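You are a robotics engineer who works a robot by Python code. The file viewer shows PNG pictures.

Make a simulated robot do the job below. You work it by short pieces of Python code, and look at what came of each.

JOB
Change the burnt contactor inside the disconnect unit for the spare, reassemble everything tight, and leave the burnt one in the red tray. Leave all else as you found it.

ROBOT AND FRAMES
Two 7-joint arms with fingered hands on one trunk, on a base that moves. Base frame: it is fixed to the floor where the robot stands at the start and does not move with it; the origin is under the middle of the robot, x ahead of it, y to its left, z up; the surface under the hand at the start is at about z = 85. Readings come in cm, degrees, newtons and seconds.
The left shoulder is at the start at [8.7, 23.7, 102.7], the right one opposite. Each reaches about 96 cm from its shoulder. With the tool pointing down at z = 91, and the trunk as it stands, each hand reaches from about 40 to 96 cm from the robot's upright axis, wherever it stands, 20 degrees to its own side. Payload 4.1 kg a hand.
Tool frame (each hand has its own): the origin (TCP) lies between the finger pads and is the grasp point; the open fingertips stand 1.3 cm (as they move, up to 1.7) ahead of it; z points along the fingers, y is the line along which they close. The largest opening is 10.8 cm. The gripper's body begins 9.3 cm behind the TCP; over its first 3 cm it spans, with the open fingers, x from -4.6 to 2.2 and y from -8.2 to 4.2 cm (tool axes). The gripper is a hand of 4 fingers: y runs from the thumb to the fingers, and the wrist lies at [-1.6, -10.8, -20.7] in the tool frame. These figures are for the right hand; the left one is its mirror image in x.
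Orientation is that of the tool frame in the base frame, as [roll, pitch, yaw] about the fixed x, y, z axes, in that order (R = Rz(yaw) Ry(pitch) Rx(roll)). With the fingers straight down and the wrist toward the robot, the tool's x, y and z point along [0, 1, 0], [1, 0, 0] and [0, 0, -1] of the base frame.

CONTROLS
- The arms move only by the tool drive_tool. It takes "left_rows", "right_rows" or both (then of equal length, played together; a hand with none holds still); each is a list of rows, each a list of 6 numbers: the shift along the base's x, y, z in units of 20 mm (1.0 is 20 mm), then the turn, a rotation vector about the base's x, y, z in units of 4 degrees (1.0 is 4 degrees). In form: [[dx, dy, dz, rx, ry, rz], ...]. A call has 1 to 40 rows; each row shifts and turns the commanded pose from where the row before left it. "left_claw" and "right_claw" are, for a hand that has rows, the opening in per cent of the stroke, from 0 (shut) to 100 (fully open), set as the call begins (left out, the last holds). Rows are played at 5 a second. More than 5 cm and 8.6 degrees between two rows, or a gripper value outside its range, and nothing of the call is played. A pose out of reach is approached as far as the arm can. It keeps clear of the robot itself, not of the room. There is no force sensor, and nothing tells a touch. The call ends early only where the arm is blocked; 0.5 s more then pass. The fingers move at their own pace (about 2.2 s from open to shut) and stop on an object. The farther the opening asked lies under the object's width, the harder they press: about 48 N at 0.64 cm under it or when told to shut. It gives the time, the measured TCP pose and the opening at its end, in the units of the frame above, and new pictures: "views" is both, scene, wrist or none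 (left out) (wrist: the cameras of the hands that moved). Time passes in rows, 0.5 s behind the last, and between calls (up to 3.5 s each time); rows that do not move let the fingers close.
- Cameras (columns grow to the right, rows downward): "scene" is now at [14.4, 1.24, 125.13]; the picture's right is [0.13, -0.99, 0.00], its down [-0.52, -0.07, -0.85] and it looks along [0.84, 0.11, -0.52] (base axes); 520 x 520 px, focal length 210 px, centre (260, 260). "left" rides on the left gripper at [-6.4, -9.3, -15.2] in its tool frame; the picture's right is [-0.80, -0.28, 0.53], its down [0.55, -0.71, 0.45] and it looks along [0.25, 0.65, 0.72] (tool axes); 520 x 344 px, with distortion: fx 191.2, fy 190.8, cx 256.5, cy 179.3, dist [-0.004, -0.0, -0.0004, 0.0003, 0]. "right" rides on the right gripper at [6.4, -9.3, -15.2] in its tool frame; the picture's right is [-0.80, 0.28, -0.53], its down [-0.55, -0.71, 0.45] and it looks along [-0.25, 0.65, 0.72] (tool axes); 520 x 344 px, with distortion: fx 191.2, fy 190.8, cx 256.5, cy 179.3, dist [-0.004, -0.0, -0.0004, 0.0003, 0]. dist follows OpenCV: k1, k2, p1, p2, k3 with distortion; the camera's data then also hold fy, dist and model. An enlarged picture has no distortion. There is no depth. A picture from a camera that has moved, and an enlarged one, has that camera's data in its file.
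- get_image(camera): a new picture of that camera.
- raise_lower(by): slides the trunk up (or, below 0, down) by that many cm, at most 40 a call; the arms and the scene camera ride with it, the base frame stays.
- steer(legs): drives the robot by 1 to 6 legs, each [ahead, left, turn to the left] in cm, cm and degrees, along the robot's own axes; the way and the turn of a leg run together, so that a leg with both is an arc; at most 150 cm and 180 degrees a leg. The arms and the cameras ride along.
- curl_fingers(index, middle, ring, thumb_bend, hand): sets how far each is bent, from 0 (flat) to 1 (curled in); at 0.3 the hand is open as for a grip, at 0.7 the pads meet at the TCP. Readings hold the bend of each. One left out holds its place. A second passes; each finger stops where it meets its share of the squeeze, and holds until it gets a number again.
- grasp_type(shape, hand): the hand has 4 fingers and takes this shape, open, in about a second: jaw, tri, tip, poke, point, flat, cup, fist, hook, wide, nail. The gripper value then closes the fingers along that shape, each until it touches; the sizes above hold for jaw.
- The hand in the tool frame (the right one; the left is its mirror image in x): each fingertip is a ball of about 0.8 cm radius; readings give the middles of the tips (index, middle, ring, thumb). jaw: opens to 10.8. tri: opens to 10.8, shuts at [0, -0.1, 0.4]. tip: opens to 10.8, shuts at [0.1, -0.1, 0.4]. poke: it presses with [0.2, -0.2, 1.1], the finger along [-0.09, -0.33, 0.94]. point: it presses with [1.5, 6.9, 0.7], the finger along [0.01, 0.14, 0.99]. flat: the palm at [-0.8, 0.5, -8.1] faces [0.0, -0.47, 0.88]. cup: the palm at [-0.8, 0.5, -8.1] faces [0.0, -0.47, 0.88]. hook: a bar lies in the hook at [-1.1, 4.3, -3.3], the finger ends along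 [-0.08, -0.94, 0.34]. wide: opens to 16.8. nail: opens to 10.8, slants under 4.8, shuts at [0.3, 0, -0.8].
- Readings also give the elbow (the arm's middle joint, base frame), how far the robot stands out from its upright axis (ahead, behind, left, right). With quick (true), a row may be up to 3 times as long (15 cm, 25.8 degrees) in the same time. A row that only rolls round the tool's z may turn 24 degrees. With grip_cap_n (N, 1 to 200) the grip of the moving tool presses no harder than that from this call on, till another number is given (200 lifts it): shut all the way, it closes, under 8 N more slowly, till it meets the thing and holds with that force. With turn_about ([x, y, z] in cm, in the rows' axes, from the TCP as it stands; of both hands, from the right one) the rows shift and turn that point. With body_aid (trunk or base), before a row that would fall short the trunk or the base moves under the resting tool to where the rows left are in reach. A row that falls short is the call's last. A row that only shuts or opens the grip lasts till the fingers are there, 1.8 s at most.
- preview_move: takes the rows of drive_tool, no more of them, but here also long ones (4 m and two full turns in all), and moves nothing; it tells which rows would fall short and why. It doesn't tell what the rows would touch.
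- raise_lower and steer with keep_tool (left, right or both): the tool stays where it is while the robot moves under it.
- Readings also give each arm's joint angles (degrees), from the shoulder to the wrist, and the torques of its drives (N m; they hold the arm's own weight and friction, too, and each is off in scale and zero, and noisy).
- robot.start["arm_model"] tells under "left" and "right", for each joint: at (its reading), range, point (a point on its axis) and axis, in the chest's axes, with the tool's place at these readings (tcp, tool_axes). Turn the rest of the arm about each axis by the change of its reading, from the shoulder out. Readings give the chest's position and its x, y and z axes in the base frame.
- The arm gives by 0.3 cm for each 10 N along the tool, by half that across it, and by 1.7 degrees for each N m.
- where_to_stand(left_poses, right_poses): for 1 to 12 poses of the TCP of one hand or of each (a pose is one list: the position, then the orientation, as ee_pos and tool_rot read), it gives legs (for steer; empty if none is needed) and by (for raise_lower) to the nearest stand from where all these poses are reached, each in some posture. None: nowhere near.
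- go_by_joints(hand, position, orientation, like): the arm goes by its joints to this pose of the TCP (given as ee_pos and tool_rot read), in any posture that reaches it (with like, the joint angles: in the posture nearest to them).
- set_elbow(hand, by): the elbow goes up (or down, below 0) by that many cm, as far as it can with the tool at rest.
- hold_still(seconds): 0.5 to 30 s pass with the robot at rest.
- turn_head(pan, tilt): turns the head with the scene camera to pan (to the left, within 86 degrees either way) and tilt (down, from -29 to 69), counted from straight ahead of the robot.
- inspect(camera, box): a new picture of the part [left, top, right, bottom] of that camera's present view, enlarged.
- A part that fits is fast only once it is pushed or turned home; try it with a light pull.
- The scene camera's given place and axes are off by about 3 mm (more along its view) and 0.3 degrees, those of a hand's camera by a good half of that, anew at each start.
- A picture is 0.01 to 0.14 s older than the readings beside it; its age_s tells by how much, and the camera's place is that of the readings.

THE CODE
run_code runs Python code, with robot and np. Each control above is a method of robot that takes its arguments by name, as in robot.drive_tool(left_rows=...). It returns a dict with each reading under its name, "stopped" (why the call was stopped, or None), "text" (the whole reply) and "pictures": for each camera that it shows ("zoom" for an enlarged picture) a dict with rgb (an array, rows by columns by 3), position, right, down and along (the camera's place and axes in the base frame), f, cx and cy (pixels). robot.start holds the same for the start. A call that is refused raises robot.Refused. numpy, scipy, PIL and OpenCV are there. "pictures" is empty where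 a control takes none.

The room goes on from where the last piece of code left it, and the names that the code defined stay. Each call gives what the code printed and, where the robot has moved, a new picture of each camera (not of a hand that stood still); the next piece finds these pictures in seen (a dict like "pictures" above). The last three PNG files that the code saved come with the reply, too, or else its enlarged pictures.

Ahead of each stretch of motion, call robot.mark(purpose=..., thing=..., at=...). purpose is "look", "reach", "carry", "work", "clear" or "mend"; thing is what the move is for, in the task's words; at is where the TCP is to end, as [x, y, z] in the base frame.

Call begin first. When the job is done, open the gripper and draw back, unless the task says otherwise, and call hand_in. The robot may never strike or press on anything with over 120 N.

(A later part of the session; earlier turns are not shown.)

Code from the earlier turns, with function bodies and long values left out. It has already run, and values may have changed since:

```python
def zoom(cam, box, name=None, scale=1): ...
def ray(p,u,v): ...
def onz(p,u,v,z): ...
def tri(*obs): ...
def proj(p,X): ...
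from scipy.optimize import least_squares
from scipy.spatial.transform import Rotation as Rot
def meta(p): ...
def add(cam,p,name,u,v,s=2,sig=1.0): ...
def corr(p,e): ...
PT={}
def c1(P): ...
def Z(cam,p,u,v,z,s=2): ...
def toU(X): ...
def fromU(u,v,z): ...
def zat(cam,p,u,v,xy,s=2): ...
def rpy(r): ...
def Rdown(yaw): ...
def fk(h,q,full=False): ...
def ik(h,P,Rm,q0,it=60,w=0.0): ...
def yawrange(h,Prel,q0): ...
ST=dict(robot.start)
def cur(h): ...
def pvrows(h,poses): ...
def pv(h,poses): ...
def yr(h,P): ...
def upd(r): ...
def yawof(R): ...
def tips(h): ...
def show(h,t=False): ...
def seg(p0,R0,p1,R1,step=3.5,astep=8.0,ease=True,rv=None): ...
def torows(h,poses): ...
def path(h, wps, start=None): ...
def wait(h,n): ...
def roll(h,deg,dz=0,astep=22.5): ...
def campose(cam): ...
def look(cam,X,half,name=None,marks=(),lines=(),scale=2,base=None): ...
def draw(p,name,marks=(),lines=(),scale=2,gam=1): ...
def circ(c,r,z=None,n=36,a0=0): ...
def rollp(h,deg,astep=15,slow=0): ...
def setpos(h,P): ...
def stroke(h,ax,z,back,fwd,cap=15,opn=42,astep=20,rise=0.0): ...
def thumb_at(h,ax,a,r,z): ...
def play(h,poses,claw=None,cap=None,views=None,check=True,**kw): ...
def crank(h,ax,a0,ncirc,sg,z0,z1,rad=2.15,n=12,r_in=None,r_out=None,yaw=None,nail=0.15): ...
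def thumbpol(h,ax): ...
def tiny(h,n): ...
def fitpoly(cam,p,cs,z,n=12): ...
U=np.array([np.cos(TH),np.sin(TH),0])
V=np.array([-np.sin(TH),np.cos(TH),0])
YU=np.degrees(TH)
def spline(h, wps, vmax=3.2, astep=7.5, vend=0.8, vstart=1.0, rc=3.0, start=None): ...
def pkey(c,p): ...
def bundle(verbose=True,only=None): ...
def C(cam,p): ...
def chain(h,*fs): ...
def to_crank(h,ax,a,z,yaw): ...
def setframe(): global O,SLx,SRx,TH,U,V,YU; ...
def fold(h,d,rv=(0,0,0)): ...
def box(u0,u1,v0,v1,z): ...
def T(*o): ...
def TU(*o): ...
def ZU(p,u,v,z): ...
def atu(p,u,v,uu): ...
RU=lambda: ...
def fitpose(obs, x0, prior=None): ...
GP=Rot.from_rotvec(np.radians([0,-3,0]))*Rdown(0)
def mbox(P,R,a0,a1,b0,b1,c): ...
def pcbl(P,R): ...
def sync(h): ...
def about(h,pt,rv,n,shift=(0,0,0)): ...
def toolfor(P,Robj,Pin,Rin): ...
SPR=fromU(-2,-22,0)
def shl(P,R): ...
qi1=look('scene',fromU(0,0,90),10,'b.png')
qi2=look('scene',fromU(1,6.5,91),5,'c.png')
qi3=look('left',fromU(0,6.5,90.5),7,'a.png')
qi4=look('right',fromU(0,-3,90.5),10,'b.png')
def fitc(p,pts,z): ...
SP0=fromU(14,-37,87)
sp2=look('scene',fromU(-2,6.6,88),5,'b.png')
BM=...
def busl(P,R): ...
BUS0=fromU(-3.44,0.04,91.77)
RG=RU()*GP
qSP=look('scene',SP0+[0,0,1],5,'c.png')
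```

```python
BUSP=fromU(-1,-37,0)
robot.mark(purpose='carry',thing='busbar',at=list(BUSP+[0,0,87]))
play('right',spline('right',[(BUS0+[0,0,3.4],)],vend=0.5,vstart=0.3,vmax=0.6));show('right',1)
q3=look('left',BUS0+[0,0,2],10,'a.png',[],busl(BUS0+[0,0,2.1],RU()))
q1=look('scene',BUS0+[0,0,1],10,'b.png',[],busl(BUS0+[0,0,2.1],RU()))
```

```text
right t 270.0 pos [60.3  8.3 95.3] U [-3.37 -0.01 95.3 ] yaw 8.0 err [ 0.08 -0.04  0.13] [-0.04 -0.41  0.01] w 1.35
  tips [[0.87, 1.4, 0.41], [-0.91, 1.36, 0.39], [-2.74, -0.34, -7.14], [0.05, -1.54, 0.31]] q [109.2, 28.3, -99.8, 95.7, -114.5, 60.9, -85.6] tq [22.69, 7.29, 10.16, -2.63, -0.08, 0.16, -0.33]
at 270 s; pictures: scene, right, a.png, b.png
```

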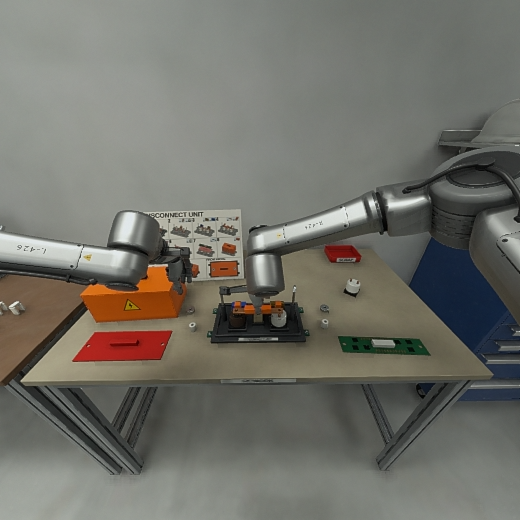

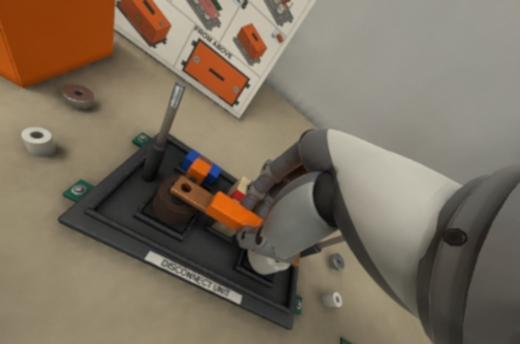

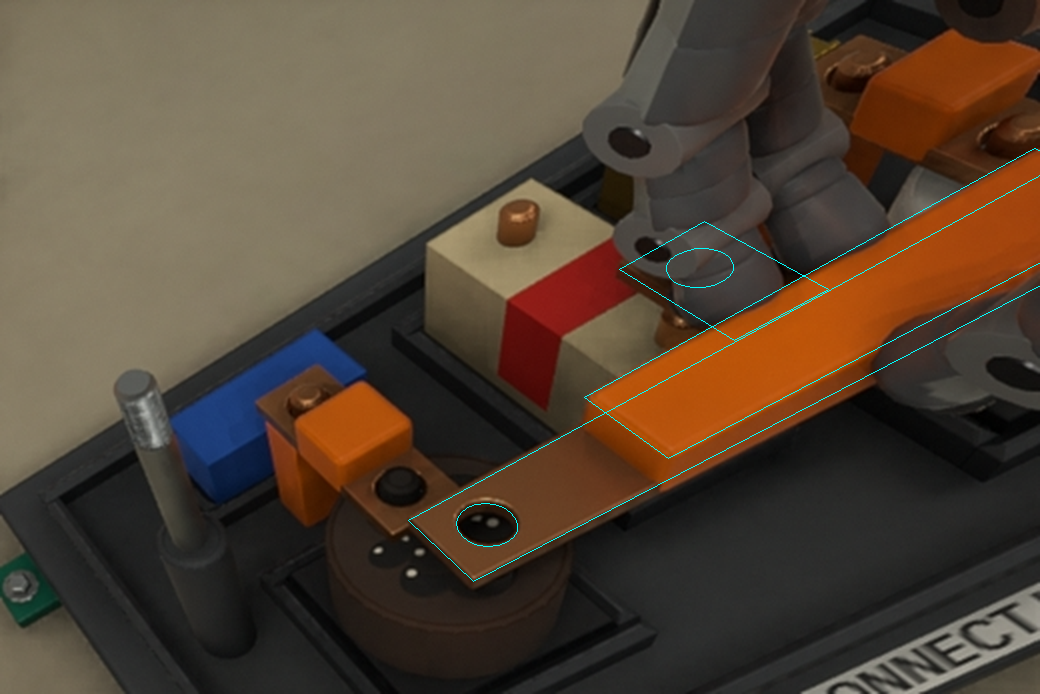

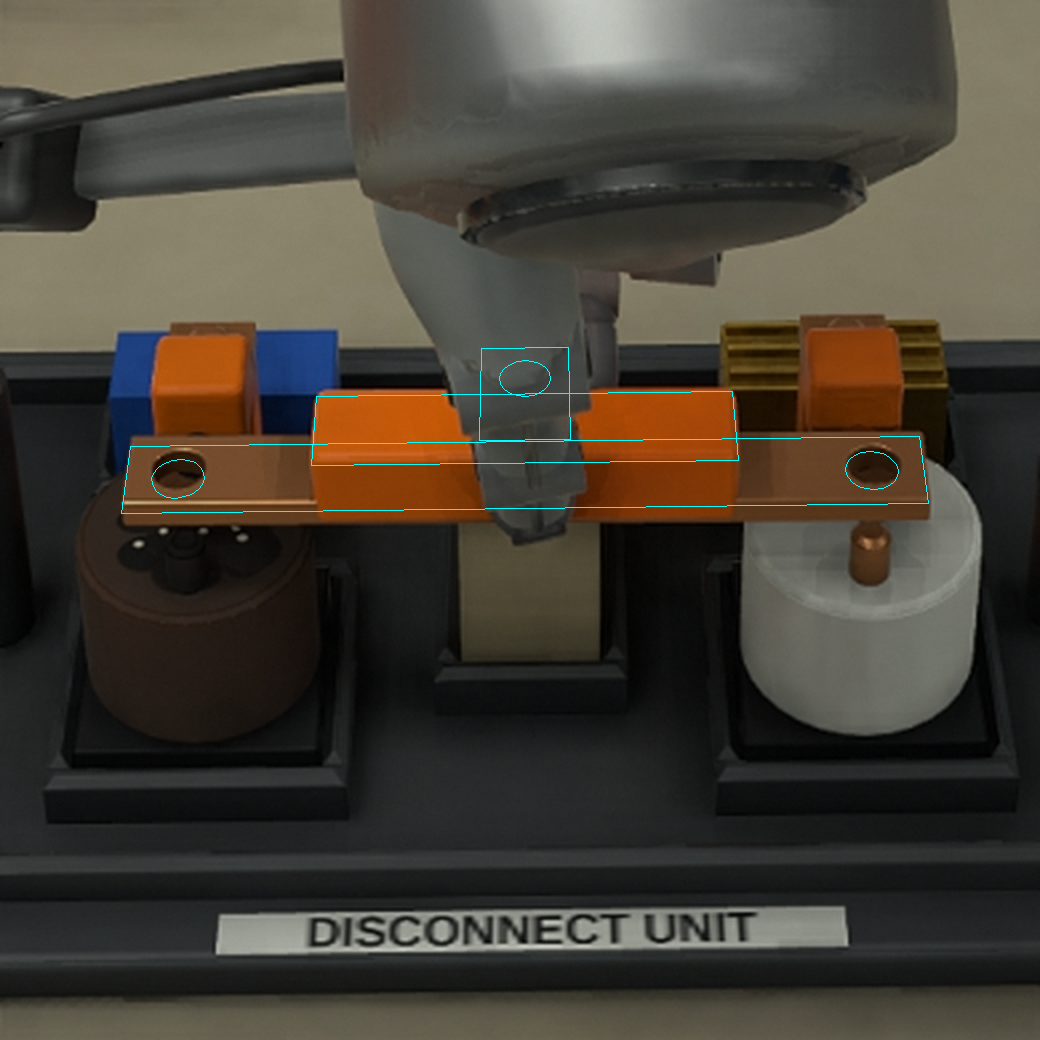

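```python
play('right',spline('right',[(BUS0*[1,1,0]+[0,0,105.5],),(BUSP+[0,0,103.5],),(BUSP+[0,0,88.0],)],vmax=2.6,vend=0.6,rc=3));show('right',1)
q2=look('right',BUSP+[0,0,86.7]+2*V,9,'a.png',[],busl(BUSP+[0,0,86.7],RU()))
play('right',path('right',[(BUSP+[0,0,86.98],None,0.4)]));show('right')
robot.mark(purpose='clear',thing='busbar',at=list(fromU(-3,-20,103)))
play('right',wait('right',2),claw=33);show('right')
play('right',spline('right',[(BUSP+[0,0,95],),(fromU(-3,-20,103),YU)],rc=3));show('right')
qBUS=look('scene',BUSP+[0,0,86],10,'b.png',[],busl(BUSP+[0,0,85.75],RU()))
for z in (90.9,91.0,91.1): 
    a=ZU(qSP,461,232,z);b=ZU(qSP,683,312,z);print(z,a,b,(a+b)/2,np.linalg.norm(a-b),np.degrees(np.arctan2(*(a-b)[1::-1])))
a=ZU(qSP,208,669,85.15);b=ZU(qSP,602,827,85.15);print(a,b,np.linalg.norm(a-b),np.degrees(np.arctan2(*(a-b)[1::-1])),ZU(qSP,746,549,86.35),ZU(qSP,623,748,86.35))
```

```text
right t 276.6 pos [ 67.84 -28.11  87.94] U [ -0.96 -37.11  87.94] yaw 8.0 err [ 0.05 -0.11 -0.06] [-0.04 -0.41  0.01] w 1.35
  tips [[0.87, 1.4, 0.41], [-0.91, 1.36, 0.39], [-2.74, -0.34, -7.14], [0.05, -1.54, 0.31]] q [90.3, 68.6, -106.3, 95.3, -116.2, 32.4, -121.5] tq [22.01, 5.05, 11.16, -1.38, 0.51, -0.36, -0.37]
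right t 277.9 pos [ 67.91 -28.1   86.99] U [ -0.89 -37.11  86.99] yaw 8.0 err [ 0.12 -0.1   0.01] [-0.04 -0.41  0.01] w 1.33
right t 279.5 pos [ 67.94 -27.95  87.  ] U [ -0.84 -36.97  87.  ] yaw 8.0 err [0.15 0.05 0.02] [-0.04 -0.41  0.01] w 3.59
right t 283.1 pos [ 63.41 -11.43 102.92] U [ -3.03 -19.98 102.92] yaw 8.1 err [-0.03  0.02 -0.08] [-0.04 -0.41  0.11] w 3.61
90.9 [ 15.91 -36.39  90.9 ] [ 14.27 -38.44  90.9 ] [ 15.09 -37.41  90.9 ] 2.6189341021349315 51.331695983658726
91.0 [ 15.77 -36.32  91.  ] [ 14.14 -38.36  91.  ] [ 14.96 -37.34  91.  ] 2.6136214852533164 51.33169598365833
91.1 [ 15.64 -36.24  91.1 ] [ 14.01 -38.28  91.1 ] [ 14.83 -37.26  91.1 ] 2.608308868371684 51.331695983658626
[ 14.57 -33.99  85.15] [ 11.59 -37.73  85.15] 4.780678793914801 51.42632781488965 [ 15.33 -40.75  86.35] [ 11.65 -37.73  86.35]
at 283 s; pictures: scene, right, a.png, b.png
```

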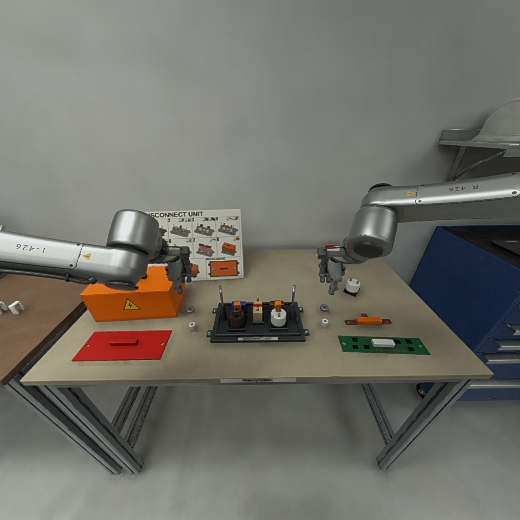

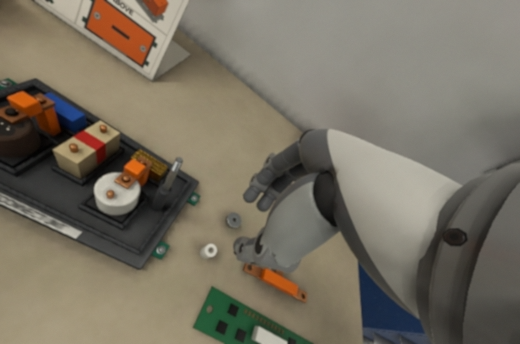

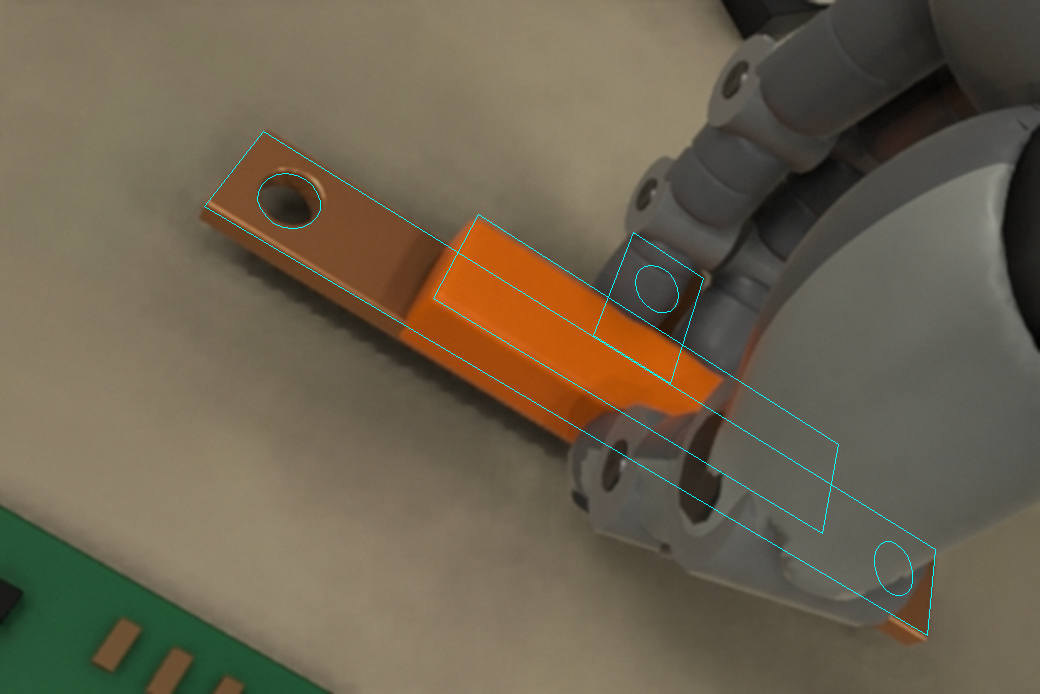

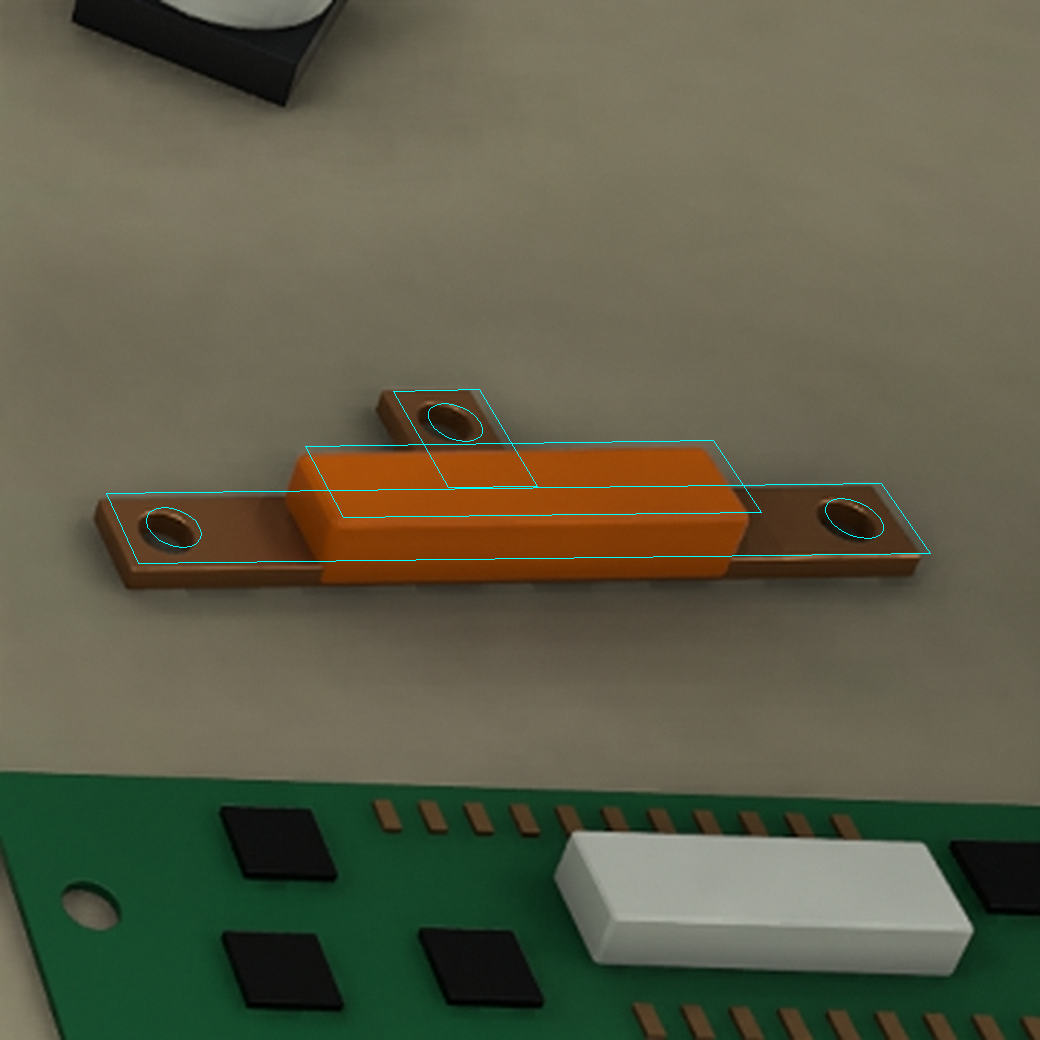

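```python
def tgrid(h,plane,val):
    p,R=cur(h);L=[]
    for a in range(-8,9,2):
        if plane=='y': L.append([p+R.apply([a,val,2]),p+R.apply([a,val,-12])])
        else: L.append([p+R.apply([val,a,2]),p+R.apply([val,a,-12])])
    for z in range(-12,3,2):
        if plane=='y': L.append([p+R.apply([-8,val,z]),p+R.apply([8,val,z])])
        else: L.append([p+R.apply([val,-8,z]),p+R.apply([val,8,z])])
    return L
p,R=cur('left');g1=look('scene',p+[0,0,4],9,'a.png',list(tips('left'))+[p])
g2=look('left',p+R.apply([0,-2,-3]),7,'b.png',list(tips('left'))+[p])
p2,R2=cur('right');g3=look('scene',p2+[0,0,4],9,'c.png',list(tips('right'))+[p2])
print(ST['left_fingertips'],ST['right_fingertips'])
```

```text
[[-0.99, 2.41, 0.46], [0.91, 2.35, 0.38], [2.65, -0.75, -5.95], [0.2, -2.52, 0.33]] [[0.9, 2.59, 0.33], [-0.97, 2.57, 0.46], [-2.75, -0.78, -6.07], [-0.25, -2.57, 0.33]]
at 283 s; pictures: a.png, b.png, c.png
```

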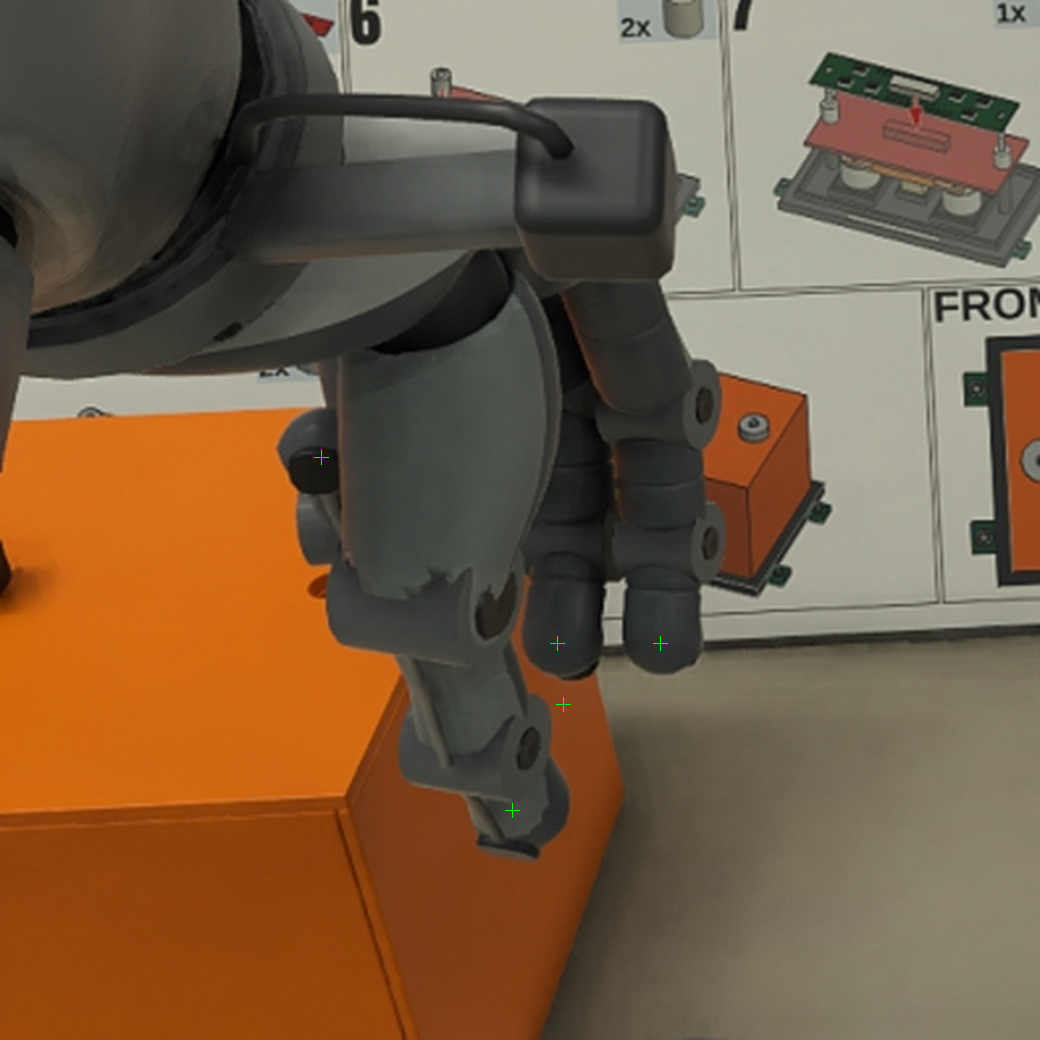

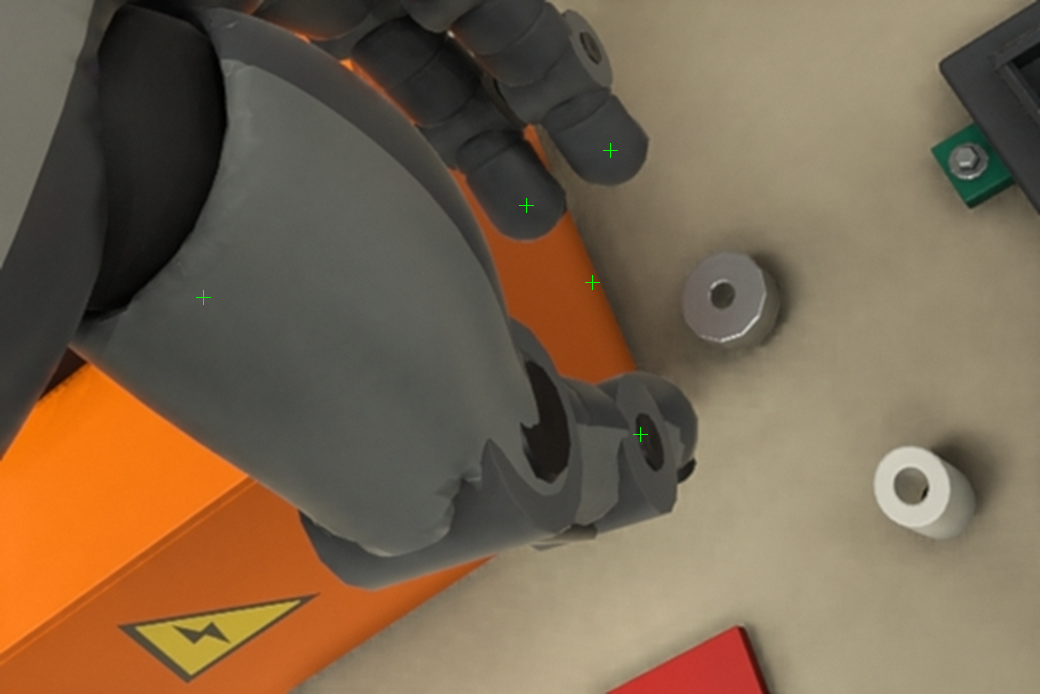

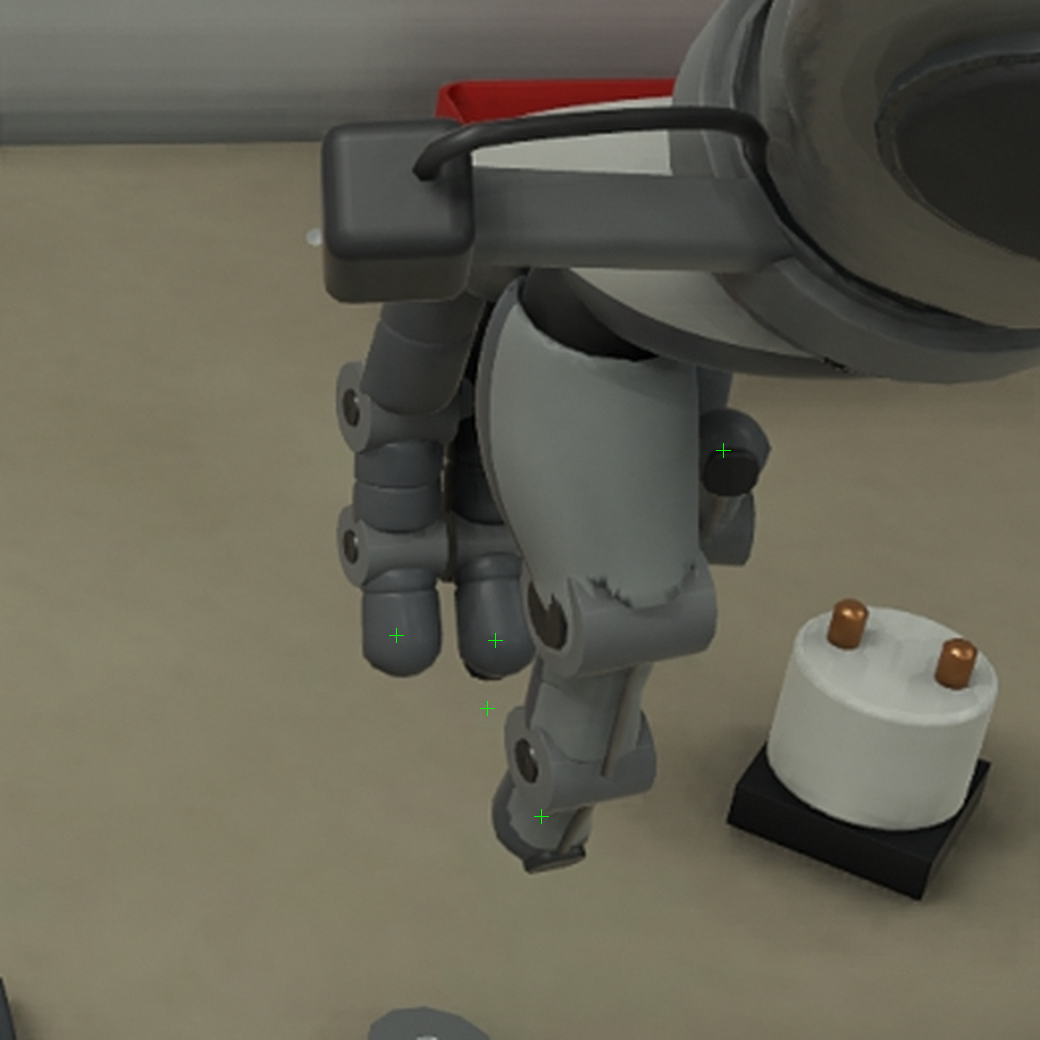

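```python
def TT(h,*o):
    X,e=T(*o);p,R=cur(h);return R.inv().apply(X-p),e
print('thumb IP cap',TT('left',(g1,529,748),(g2,651,441)))
print('thumb MCP cap',TT('left',(g1,495,612),(g2,545,420)))
print('index DIP cap',TT('left',(g1,708,543),(g2,588,45)))
print('thenar bulge',TT('left',(g1,530,330),(g2,230,62)))
def Rlink(lean,tilt=-3,yaw=-90):
    # thumb on the left (+v), hand leaning toward the back (+u) by lean
    return RU()*Rot.from_rotvec(np.radians([0,lean,0]))*Rot.from_rotvec(np.radians([0,0,yaw]))*Rot.from_rotvec(np.radians([0,tilt,0]))*Rdown(0)
for lean in (15,22,28):
    Rl=Rlink(lean);P=fromU(0.72,6.6,92.35)-Rl.apply([0,0,0.37])
    print(lean,pv('left',[(fromU(3,12,106),Rl),(P+Rl.apply([0,0,-9]),Rl),(P,Rl)]))
    q,e,a=ik('left',P-np.array(ST['chest position']),Rl.as_matrix(),ST['left_joint angles']);print(q,e)
```

```text
thumb IP cap (array([-0.93, -3.64, -1.96]), [0.0, 0.0])
thumb MCP cap (array([-1.28, -4.26, -5.26]), [0.01, 0.01])
index DIP cap (array([-1.87,  3.46, -1.08]), [0.01, 0.01])
thenar bulge (array([-2.13, -2.61, -9.85]), [0.28, 0.28])
15 (None, 'every row is in reach')
[ 63.49  51.88 -52.61  88.94 113.83 -72.4  -33.69] 3.907985046680551e-14
22 (None, 'every row is in reach')
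[ 63.22  48.07 -49.64  81.64 116.38 -79.63 -33.35] 3.539365928370457e-14
28 (None, 'every row is in reach')
[ 63.89  45.15 -48.64  74.94 118.98 -84.96 -33.21] 2.225768740185726e-14
at 283 s; pictures: scene
```

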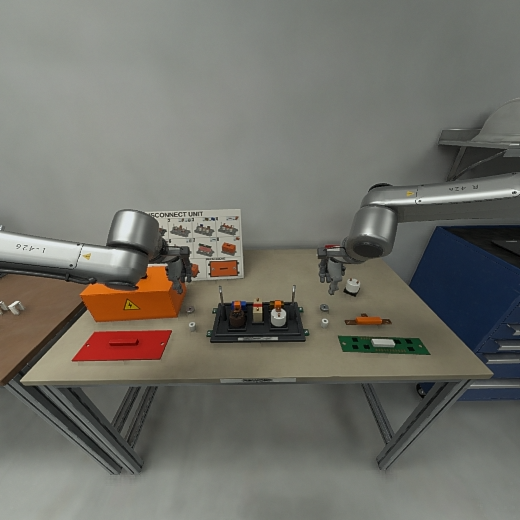

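```python
LM={'FL':(-2.45,.88,0),'FR':(-2.45,-.88,0),'BL':(2.45,.88,0),'BR':(2.45,-.88,0),'hF':(-1.58,0,0),'hB':(1.58,0,0)}
def linkl(P,R): return [mbox(P,R,-2.45,2.45,-.88,.88,0),mbox(P,R,-.77,.77,-.9,.9,1.2)]+[[P+R.apply(x) for x in circ(LM[k],.5,n=20)] for k in('hF','hB')]
LK0=fromU(0.74,6.6,91.77)
RL=Rlink(20,0);PL=fromU(0.72,6.6,92.25)-RL.apply([0,0,0.42])
robot.mark(purpose='reach',thing='left link',at=list(PL))
play('left',spline('left',[(fromU(3,14,106),Rlink(10,0,-55)),(PL+RL.apply([0,0,-11.5]),RL),(PL+RL.apply([0,0,-3.2]),)],rc=2.5,vend=0.7),claw=26);show('left',1)
q2=look('left',LK0+[0,0,1.5],6.5,'a.png',[PT['SL'],PT['pLB'],PT['pLP']],linkl(LK0,RU()))
q1=look('scene',LK0+[0,0,4]+1.5*V,7,'b.png',tips('left')[[0,1,3]],linkl(LK0,RU()))
q3=look('right',LK0+[0,0,2],7,'c.png',tips('left')[[0,1,3]],linkl(LK0,RU()))
```

```text
left t 287.2 pos [64.59 15.37 95.72] U [ 1.87  6.4  95.72] yaw -82.0 err [-0.06 -0.22  0.07] [-0.24  0.37 -0.02] w 2.86
  tips [[-0.92, 2.16, 0.39], [0.93, 2.21, 0.42], [2.65, -0.75, -5.95], [0.2, -2.25, 0.26]] q [84.4, 53.6, -80.3, 79.9, 137.0, -67.9, -42.7] tq [24.71, 7.55, 9.03, -1.53, 0.07, 0.21, 0.01]
at 287 s; pictures: scene, left, a.png, b.png, c.png
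```

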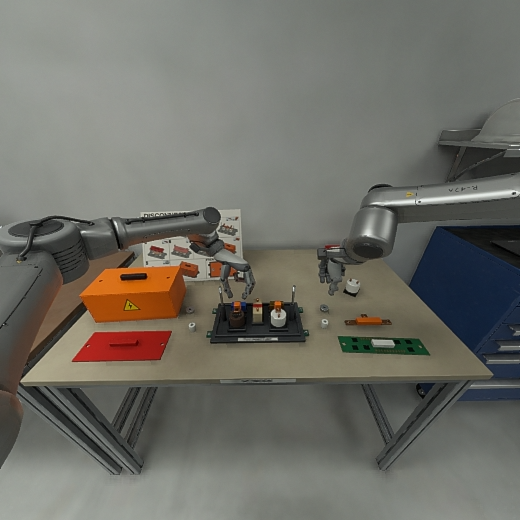

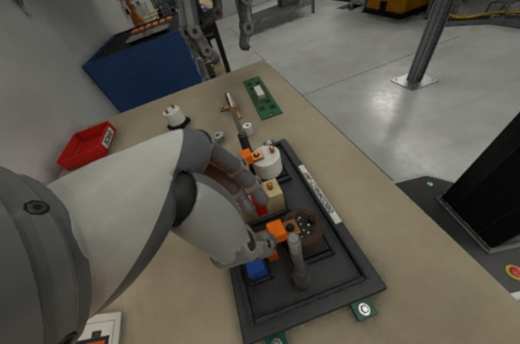

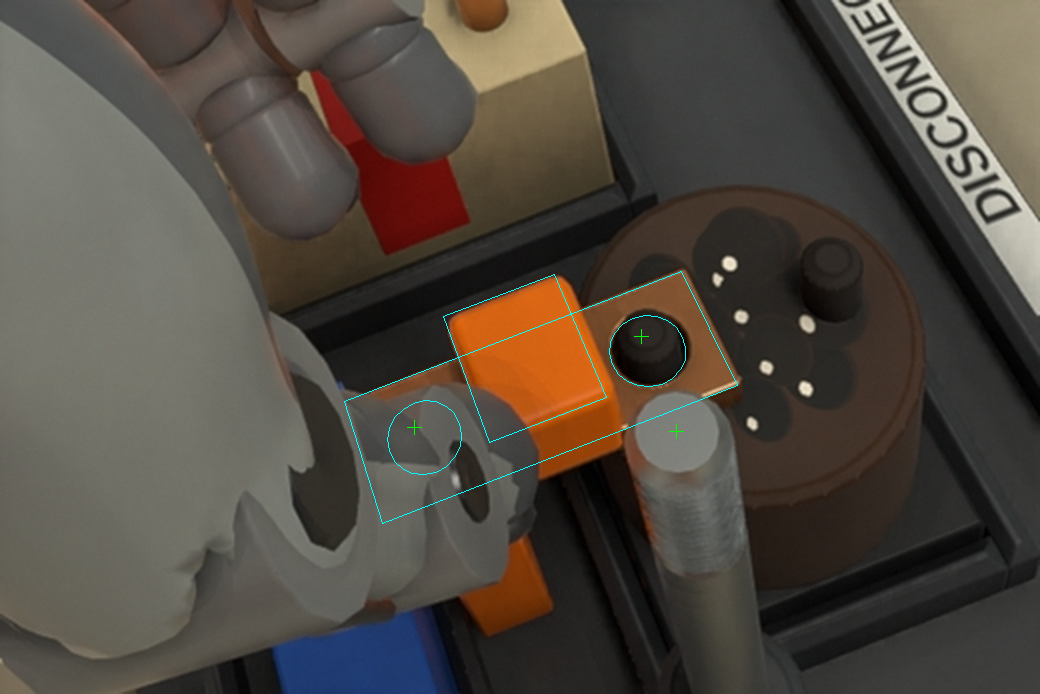

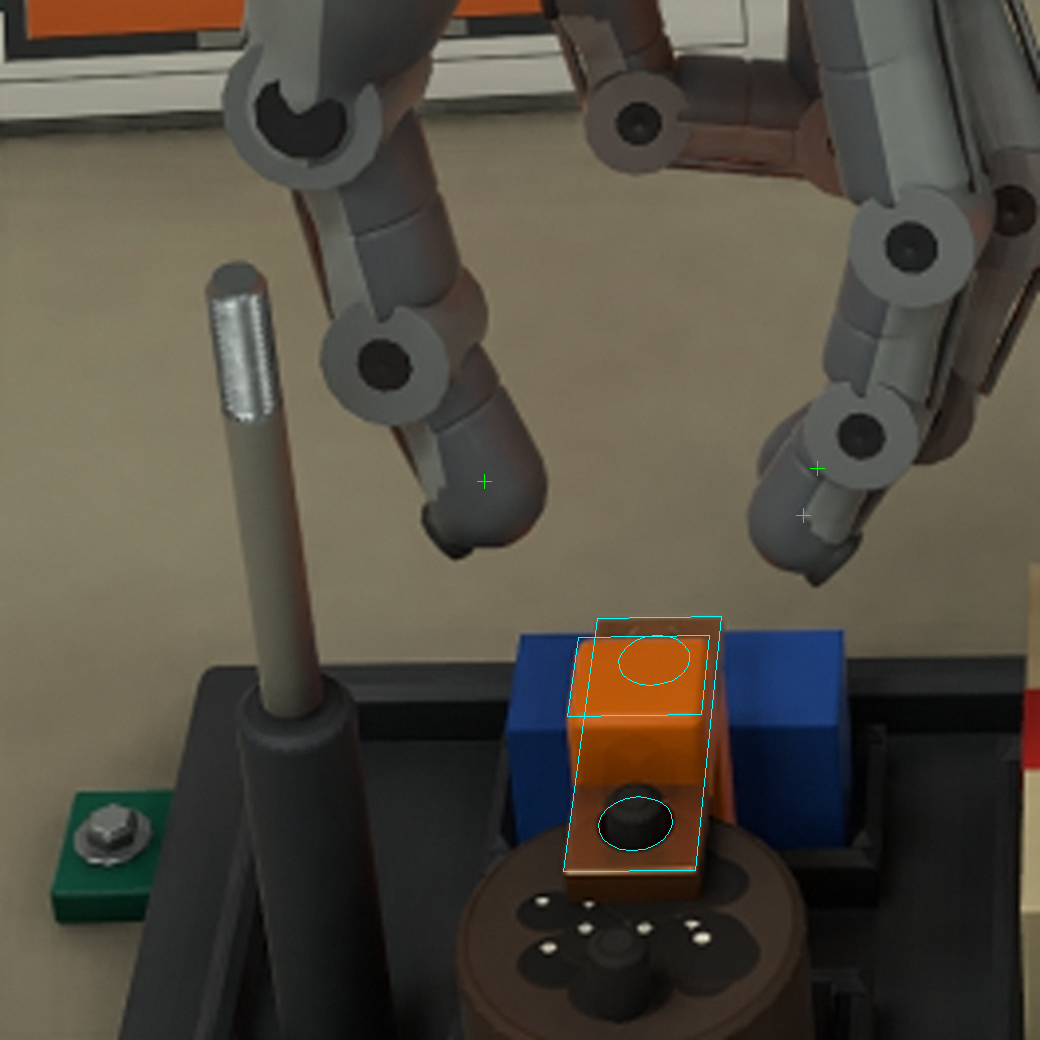

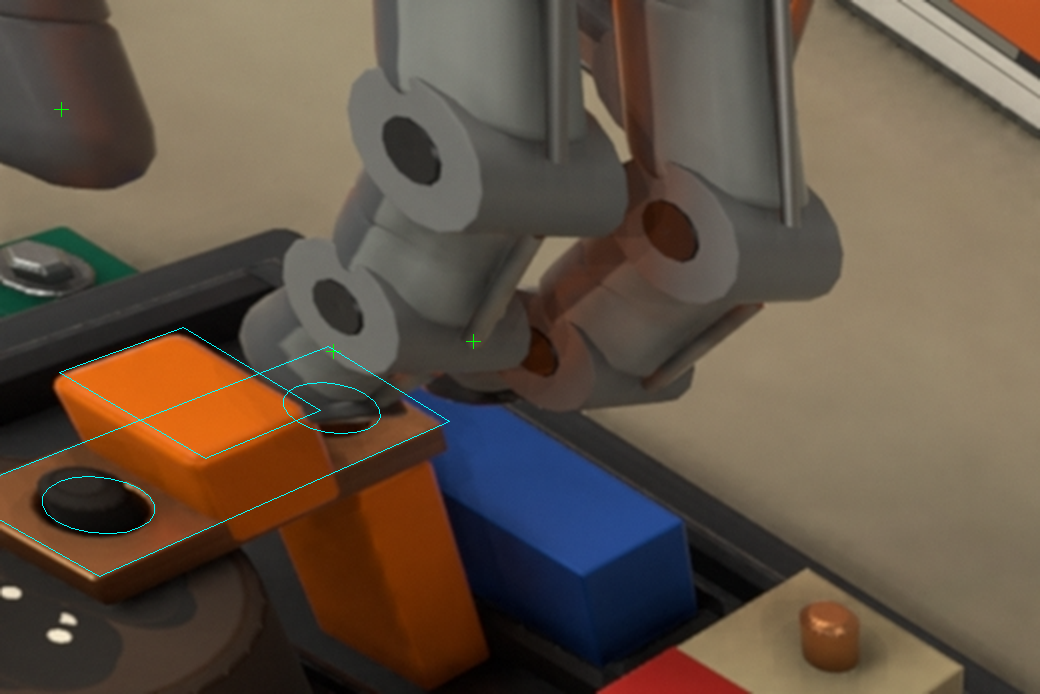

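```python
sync('left')
play('left',spline('left',[(PL,RL)],vend=0.4,vstart=0.7,vmax=0.9));show('left',1)
q1=look('scene',LK0+[0,0,2]+1.5*V,6,'c.png',tips('left')[[0,1,3]],linkl(LK0,RU()))
play('left',wait('left',4),claw=0,cap=12);show('left',1)
q2=look('left',LK0+[0,0,1],5,'a.png',[PT['SL'],PT['pLB']],linkl(LK0,RU()))
q1=look('scene',LK0+[0,0,2]+1.5*V,6,'b.png',tips('left')[[0,1,3]],linkl(LK0,RU()))
```

```text
left t 288.5 pos [63.53 15.64 92.7 ] U [ 0.85  6.81 92.7 ] yaw -82.0 err [-0.04  0.21  0.06] [ 0.2  -0.07  0.04] w 2.86
  tips [[-0.92, 2.16, 0.39], [0.93, 2.21, 0.42], [2.65, -0.75, -5.95], [0.2, -2.25, 0.26]] q [81.9, 54.0, -80.8, 82.5, 134.8, -65.0, -43.0] tq [25.25, 8.23, 9.2, -1.2, 0.03, 0.24, 0.07]
left t 290.6 pos [63.55 15.62 92.71] U [ 0.87  6.79 92.71] yaw -82.0 err [-0.02  0.19  0.07] [ 0.2  -0.07  0.04] w 1.58
  tips [[-0.92, 1.55, 0.4], [0.91, 1.5, 0.47], [2.72, -0.66, -7.03], [0.0, -1.39, 0.27]] q [81.9, 54.0, -80.8, 82.5, 134.8, -65.0, -43.0] tq [24.37, 7.76, 9.4, -1.41, -0.02, 0.04, 0.08]
at 291 s; pictures: scene, left, c.png, a.png, b.png
```

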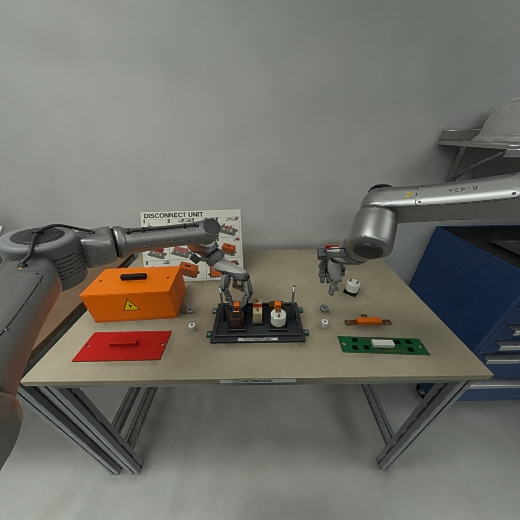

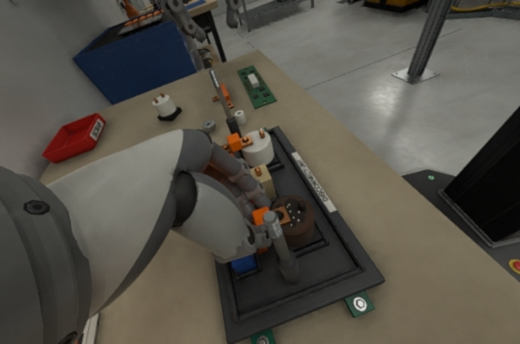

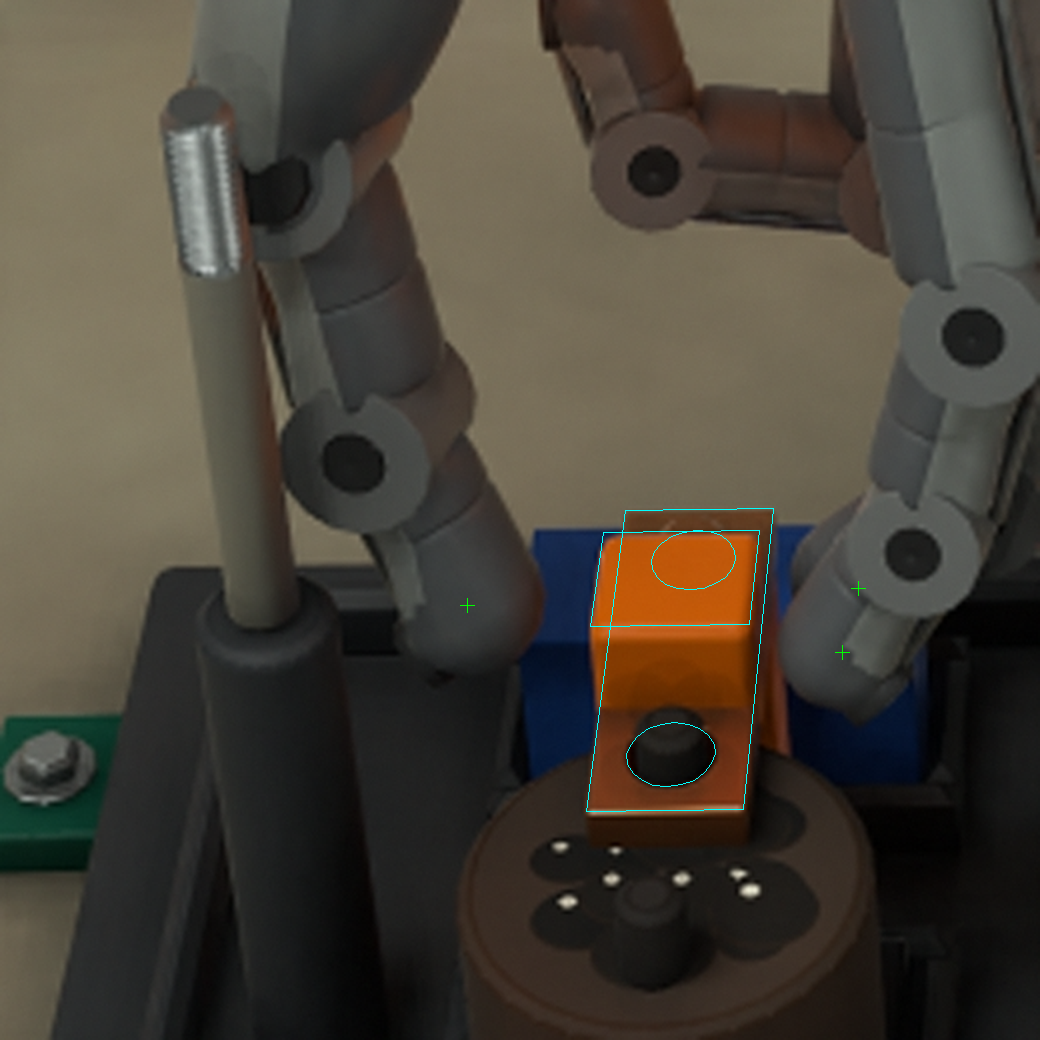

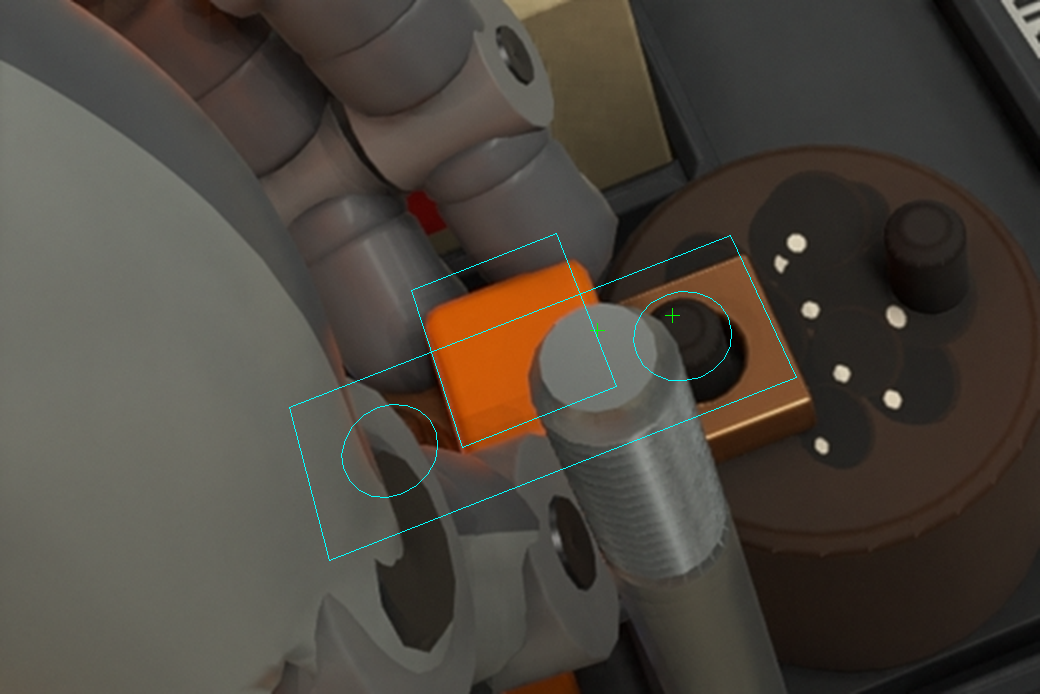

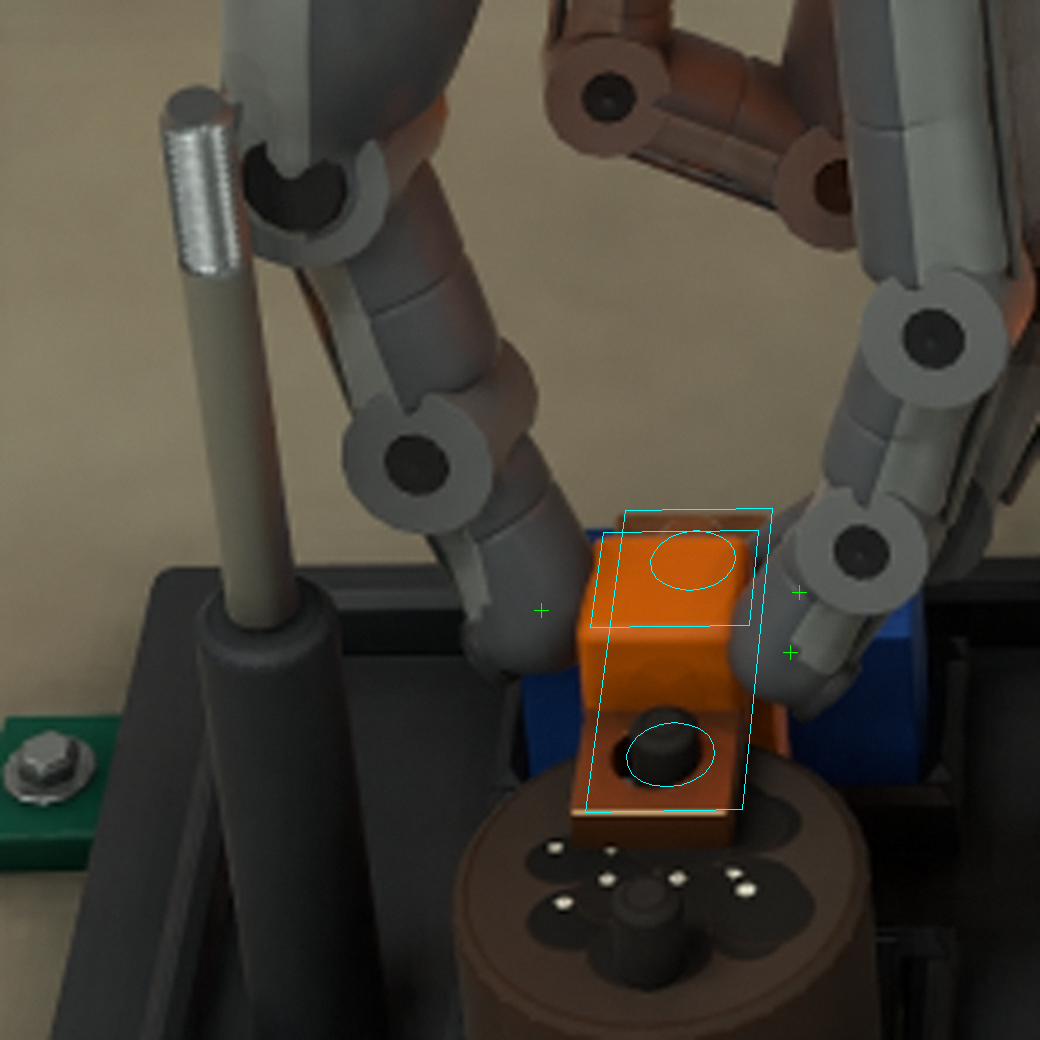

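```python
fold('left',0.15*V+0.05*U)
robot.mark(purpose='carry',thing='left link',at=list(fromU(-4,24,104)))
play('left',spline('left',[(PL+[0,0,0.3],),(PL+[0,0,2.2],)],vend=0.5,vstart=0.3,vmax=0.6,rc=0.1));show('left',1)
q2=look('left',LK0+[0,0,3],5,'a.png',[PT['SL'],PT['pLB']],linkl(LK0+[0,0,2.2],RU()))
q1=look('scene',LK0+[0,0,2]+1.5*V,6,'b.png',tips('left')[[0,1,3]],linkl(LK0+[0,0,2.2],RU()))
q3=look('right',LK0+[0,0,2],6,'c.png',[],linkl(LK0+[0,0,2.2],RU()))
```

```text
left t 292.1 pos [63.75 15.49 94.9 ] U [ 1.05  6.63 94.9 ] yaw -82.0 err [0.18 0.06 0.06] [ 0.2  -0.07  0.04] w 1.58
  tips [[-0.97, 1.56, 0.43], [0.98, 1.34, 0.22], [2.69, -0.48, -7.05], [0.03, -1.43, 0.15]] q [84.0, 54.6, -81.1, 82.9, 136.0, -65.8, -42.0] tq [25.14, 7.9, 10.11, -1.76, 0.01, 0.23, 0.03]
at 292 s; pictures: scene, left, a.png, b.png, c.png
```

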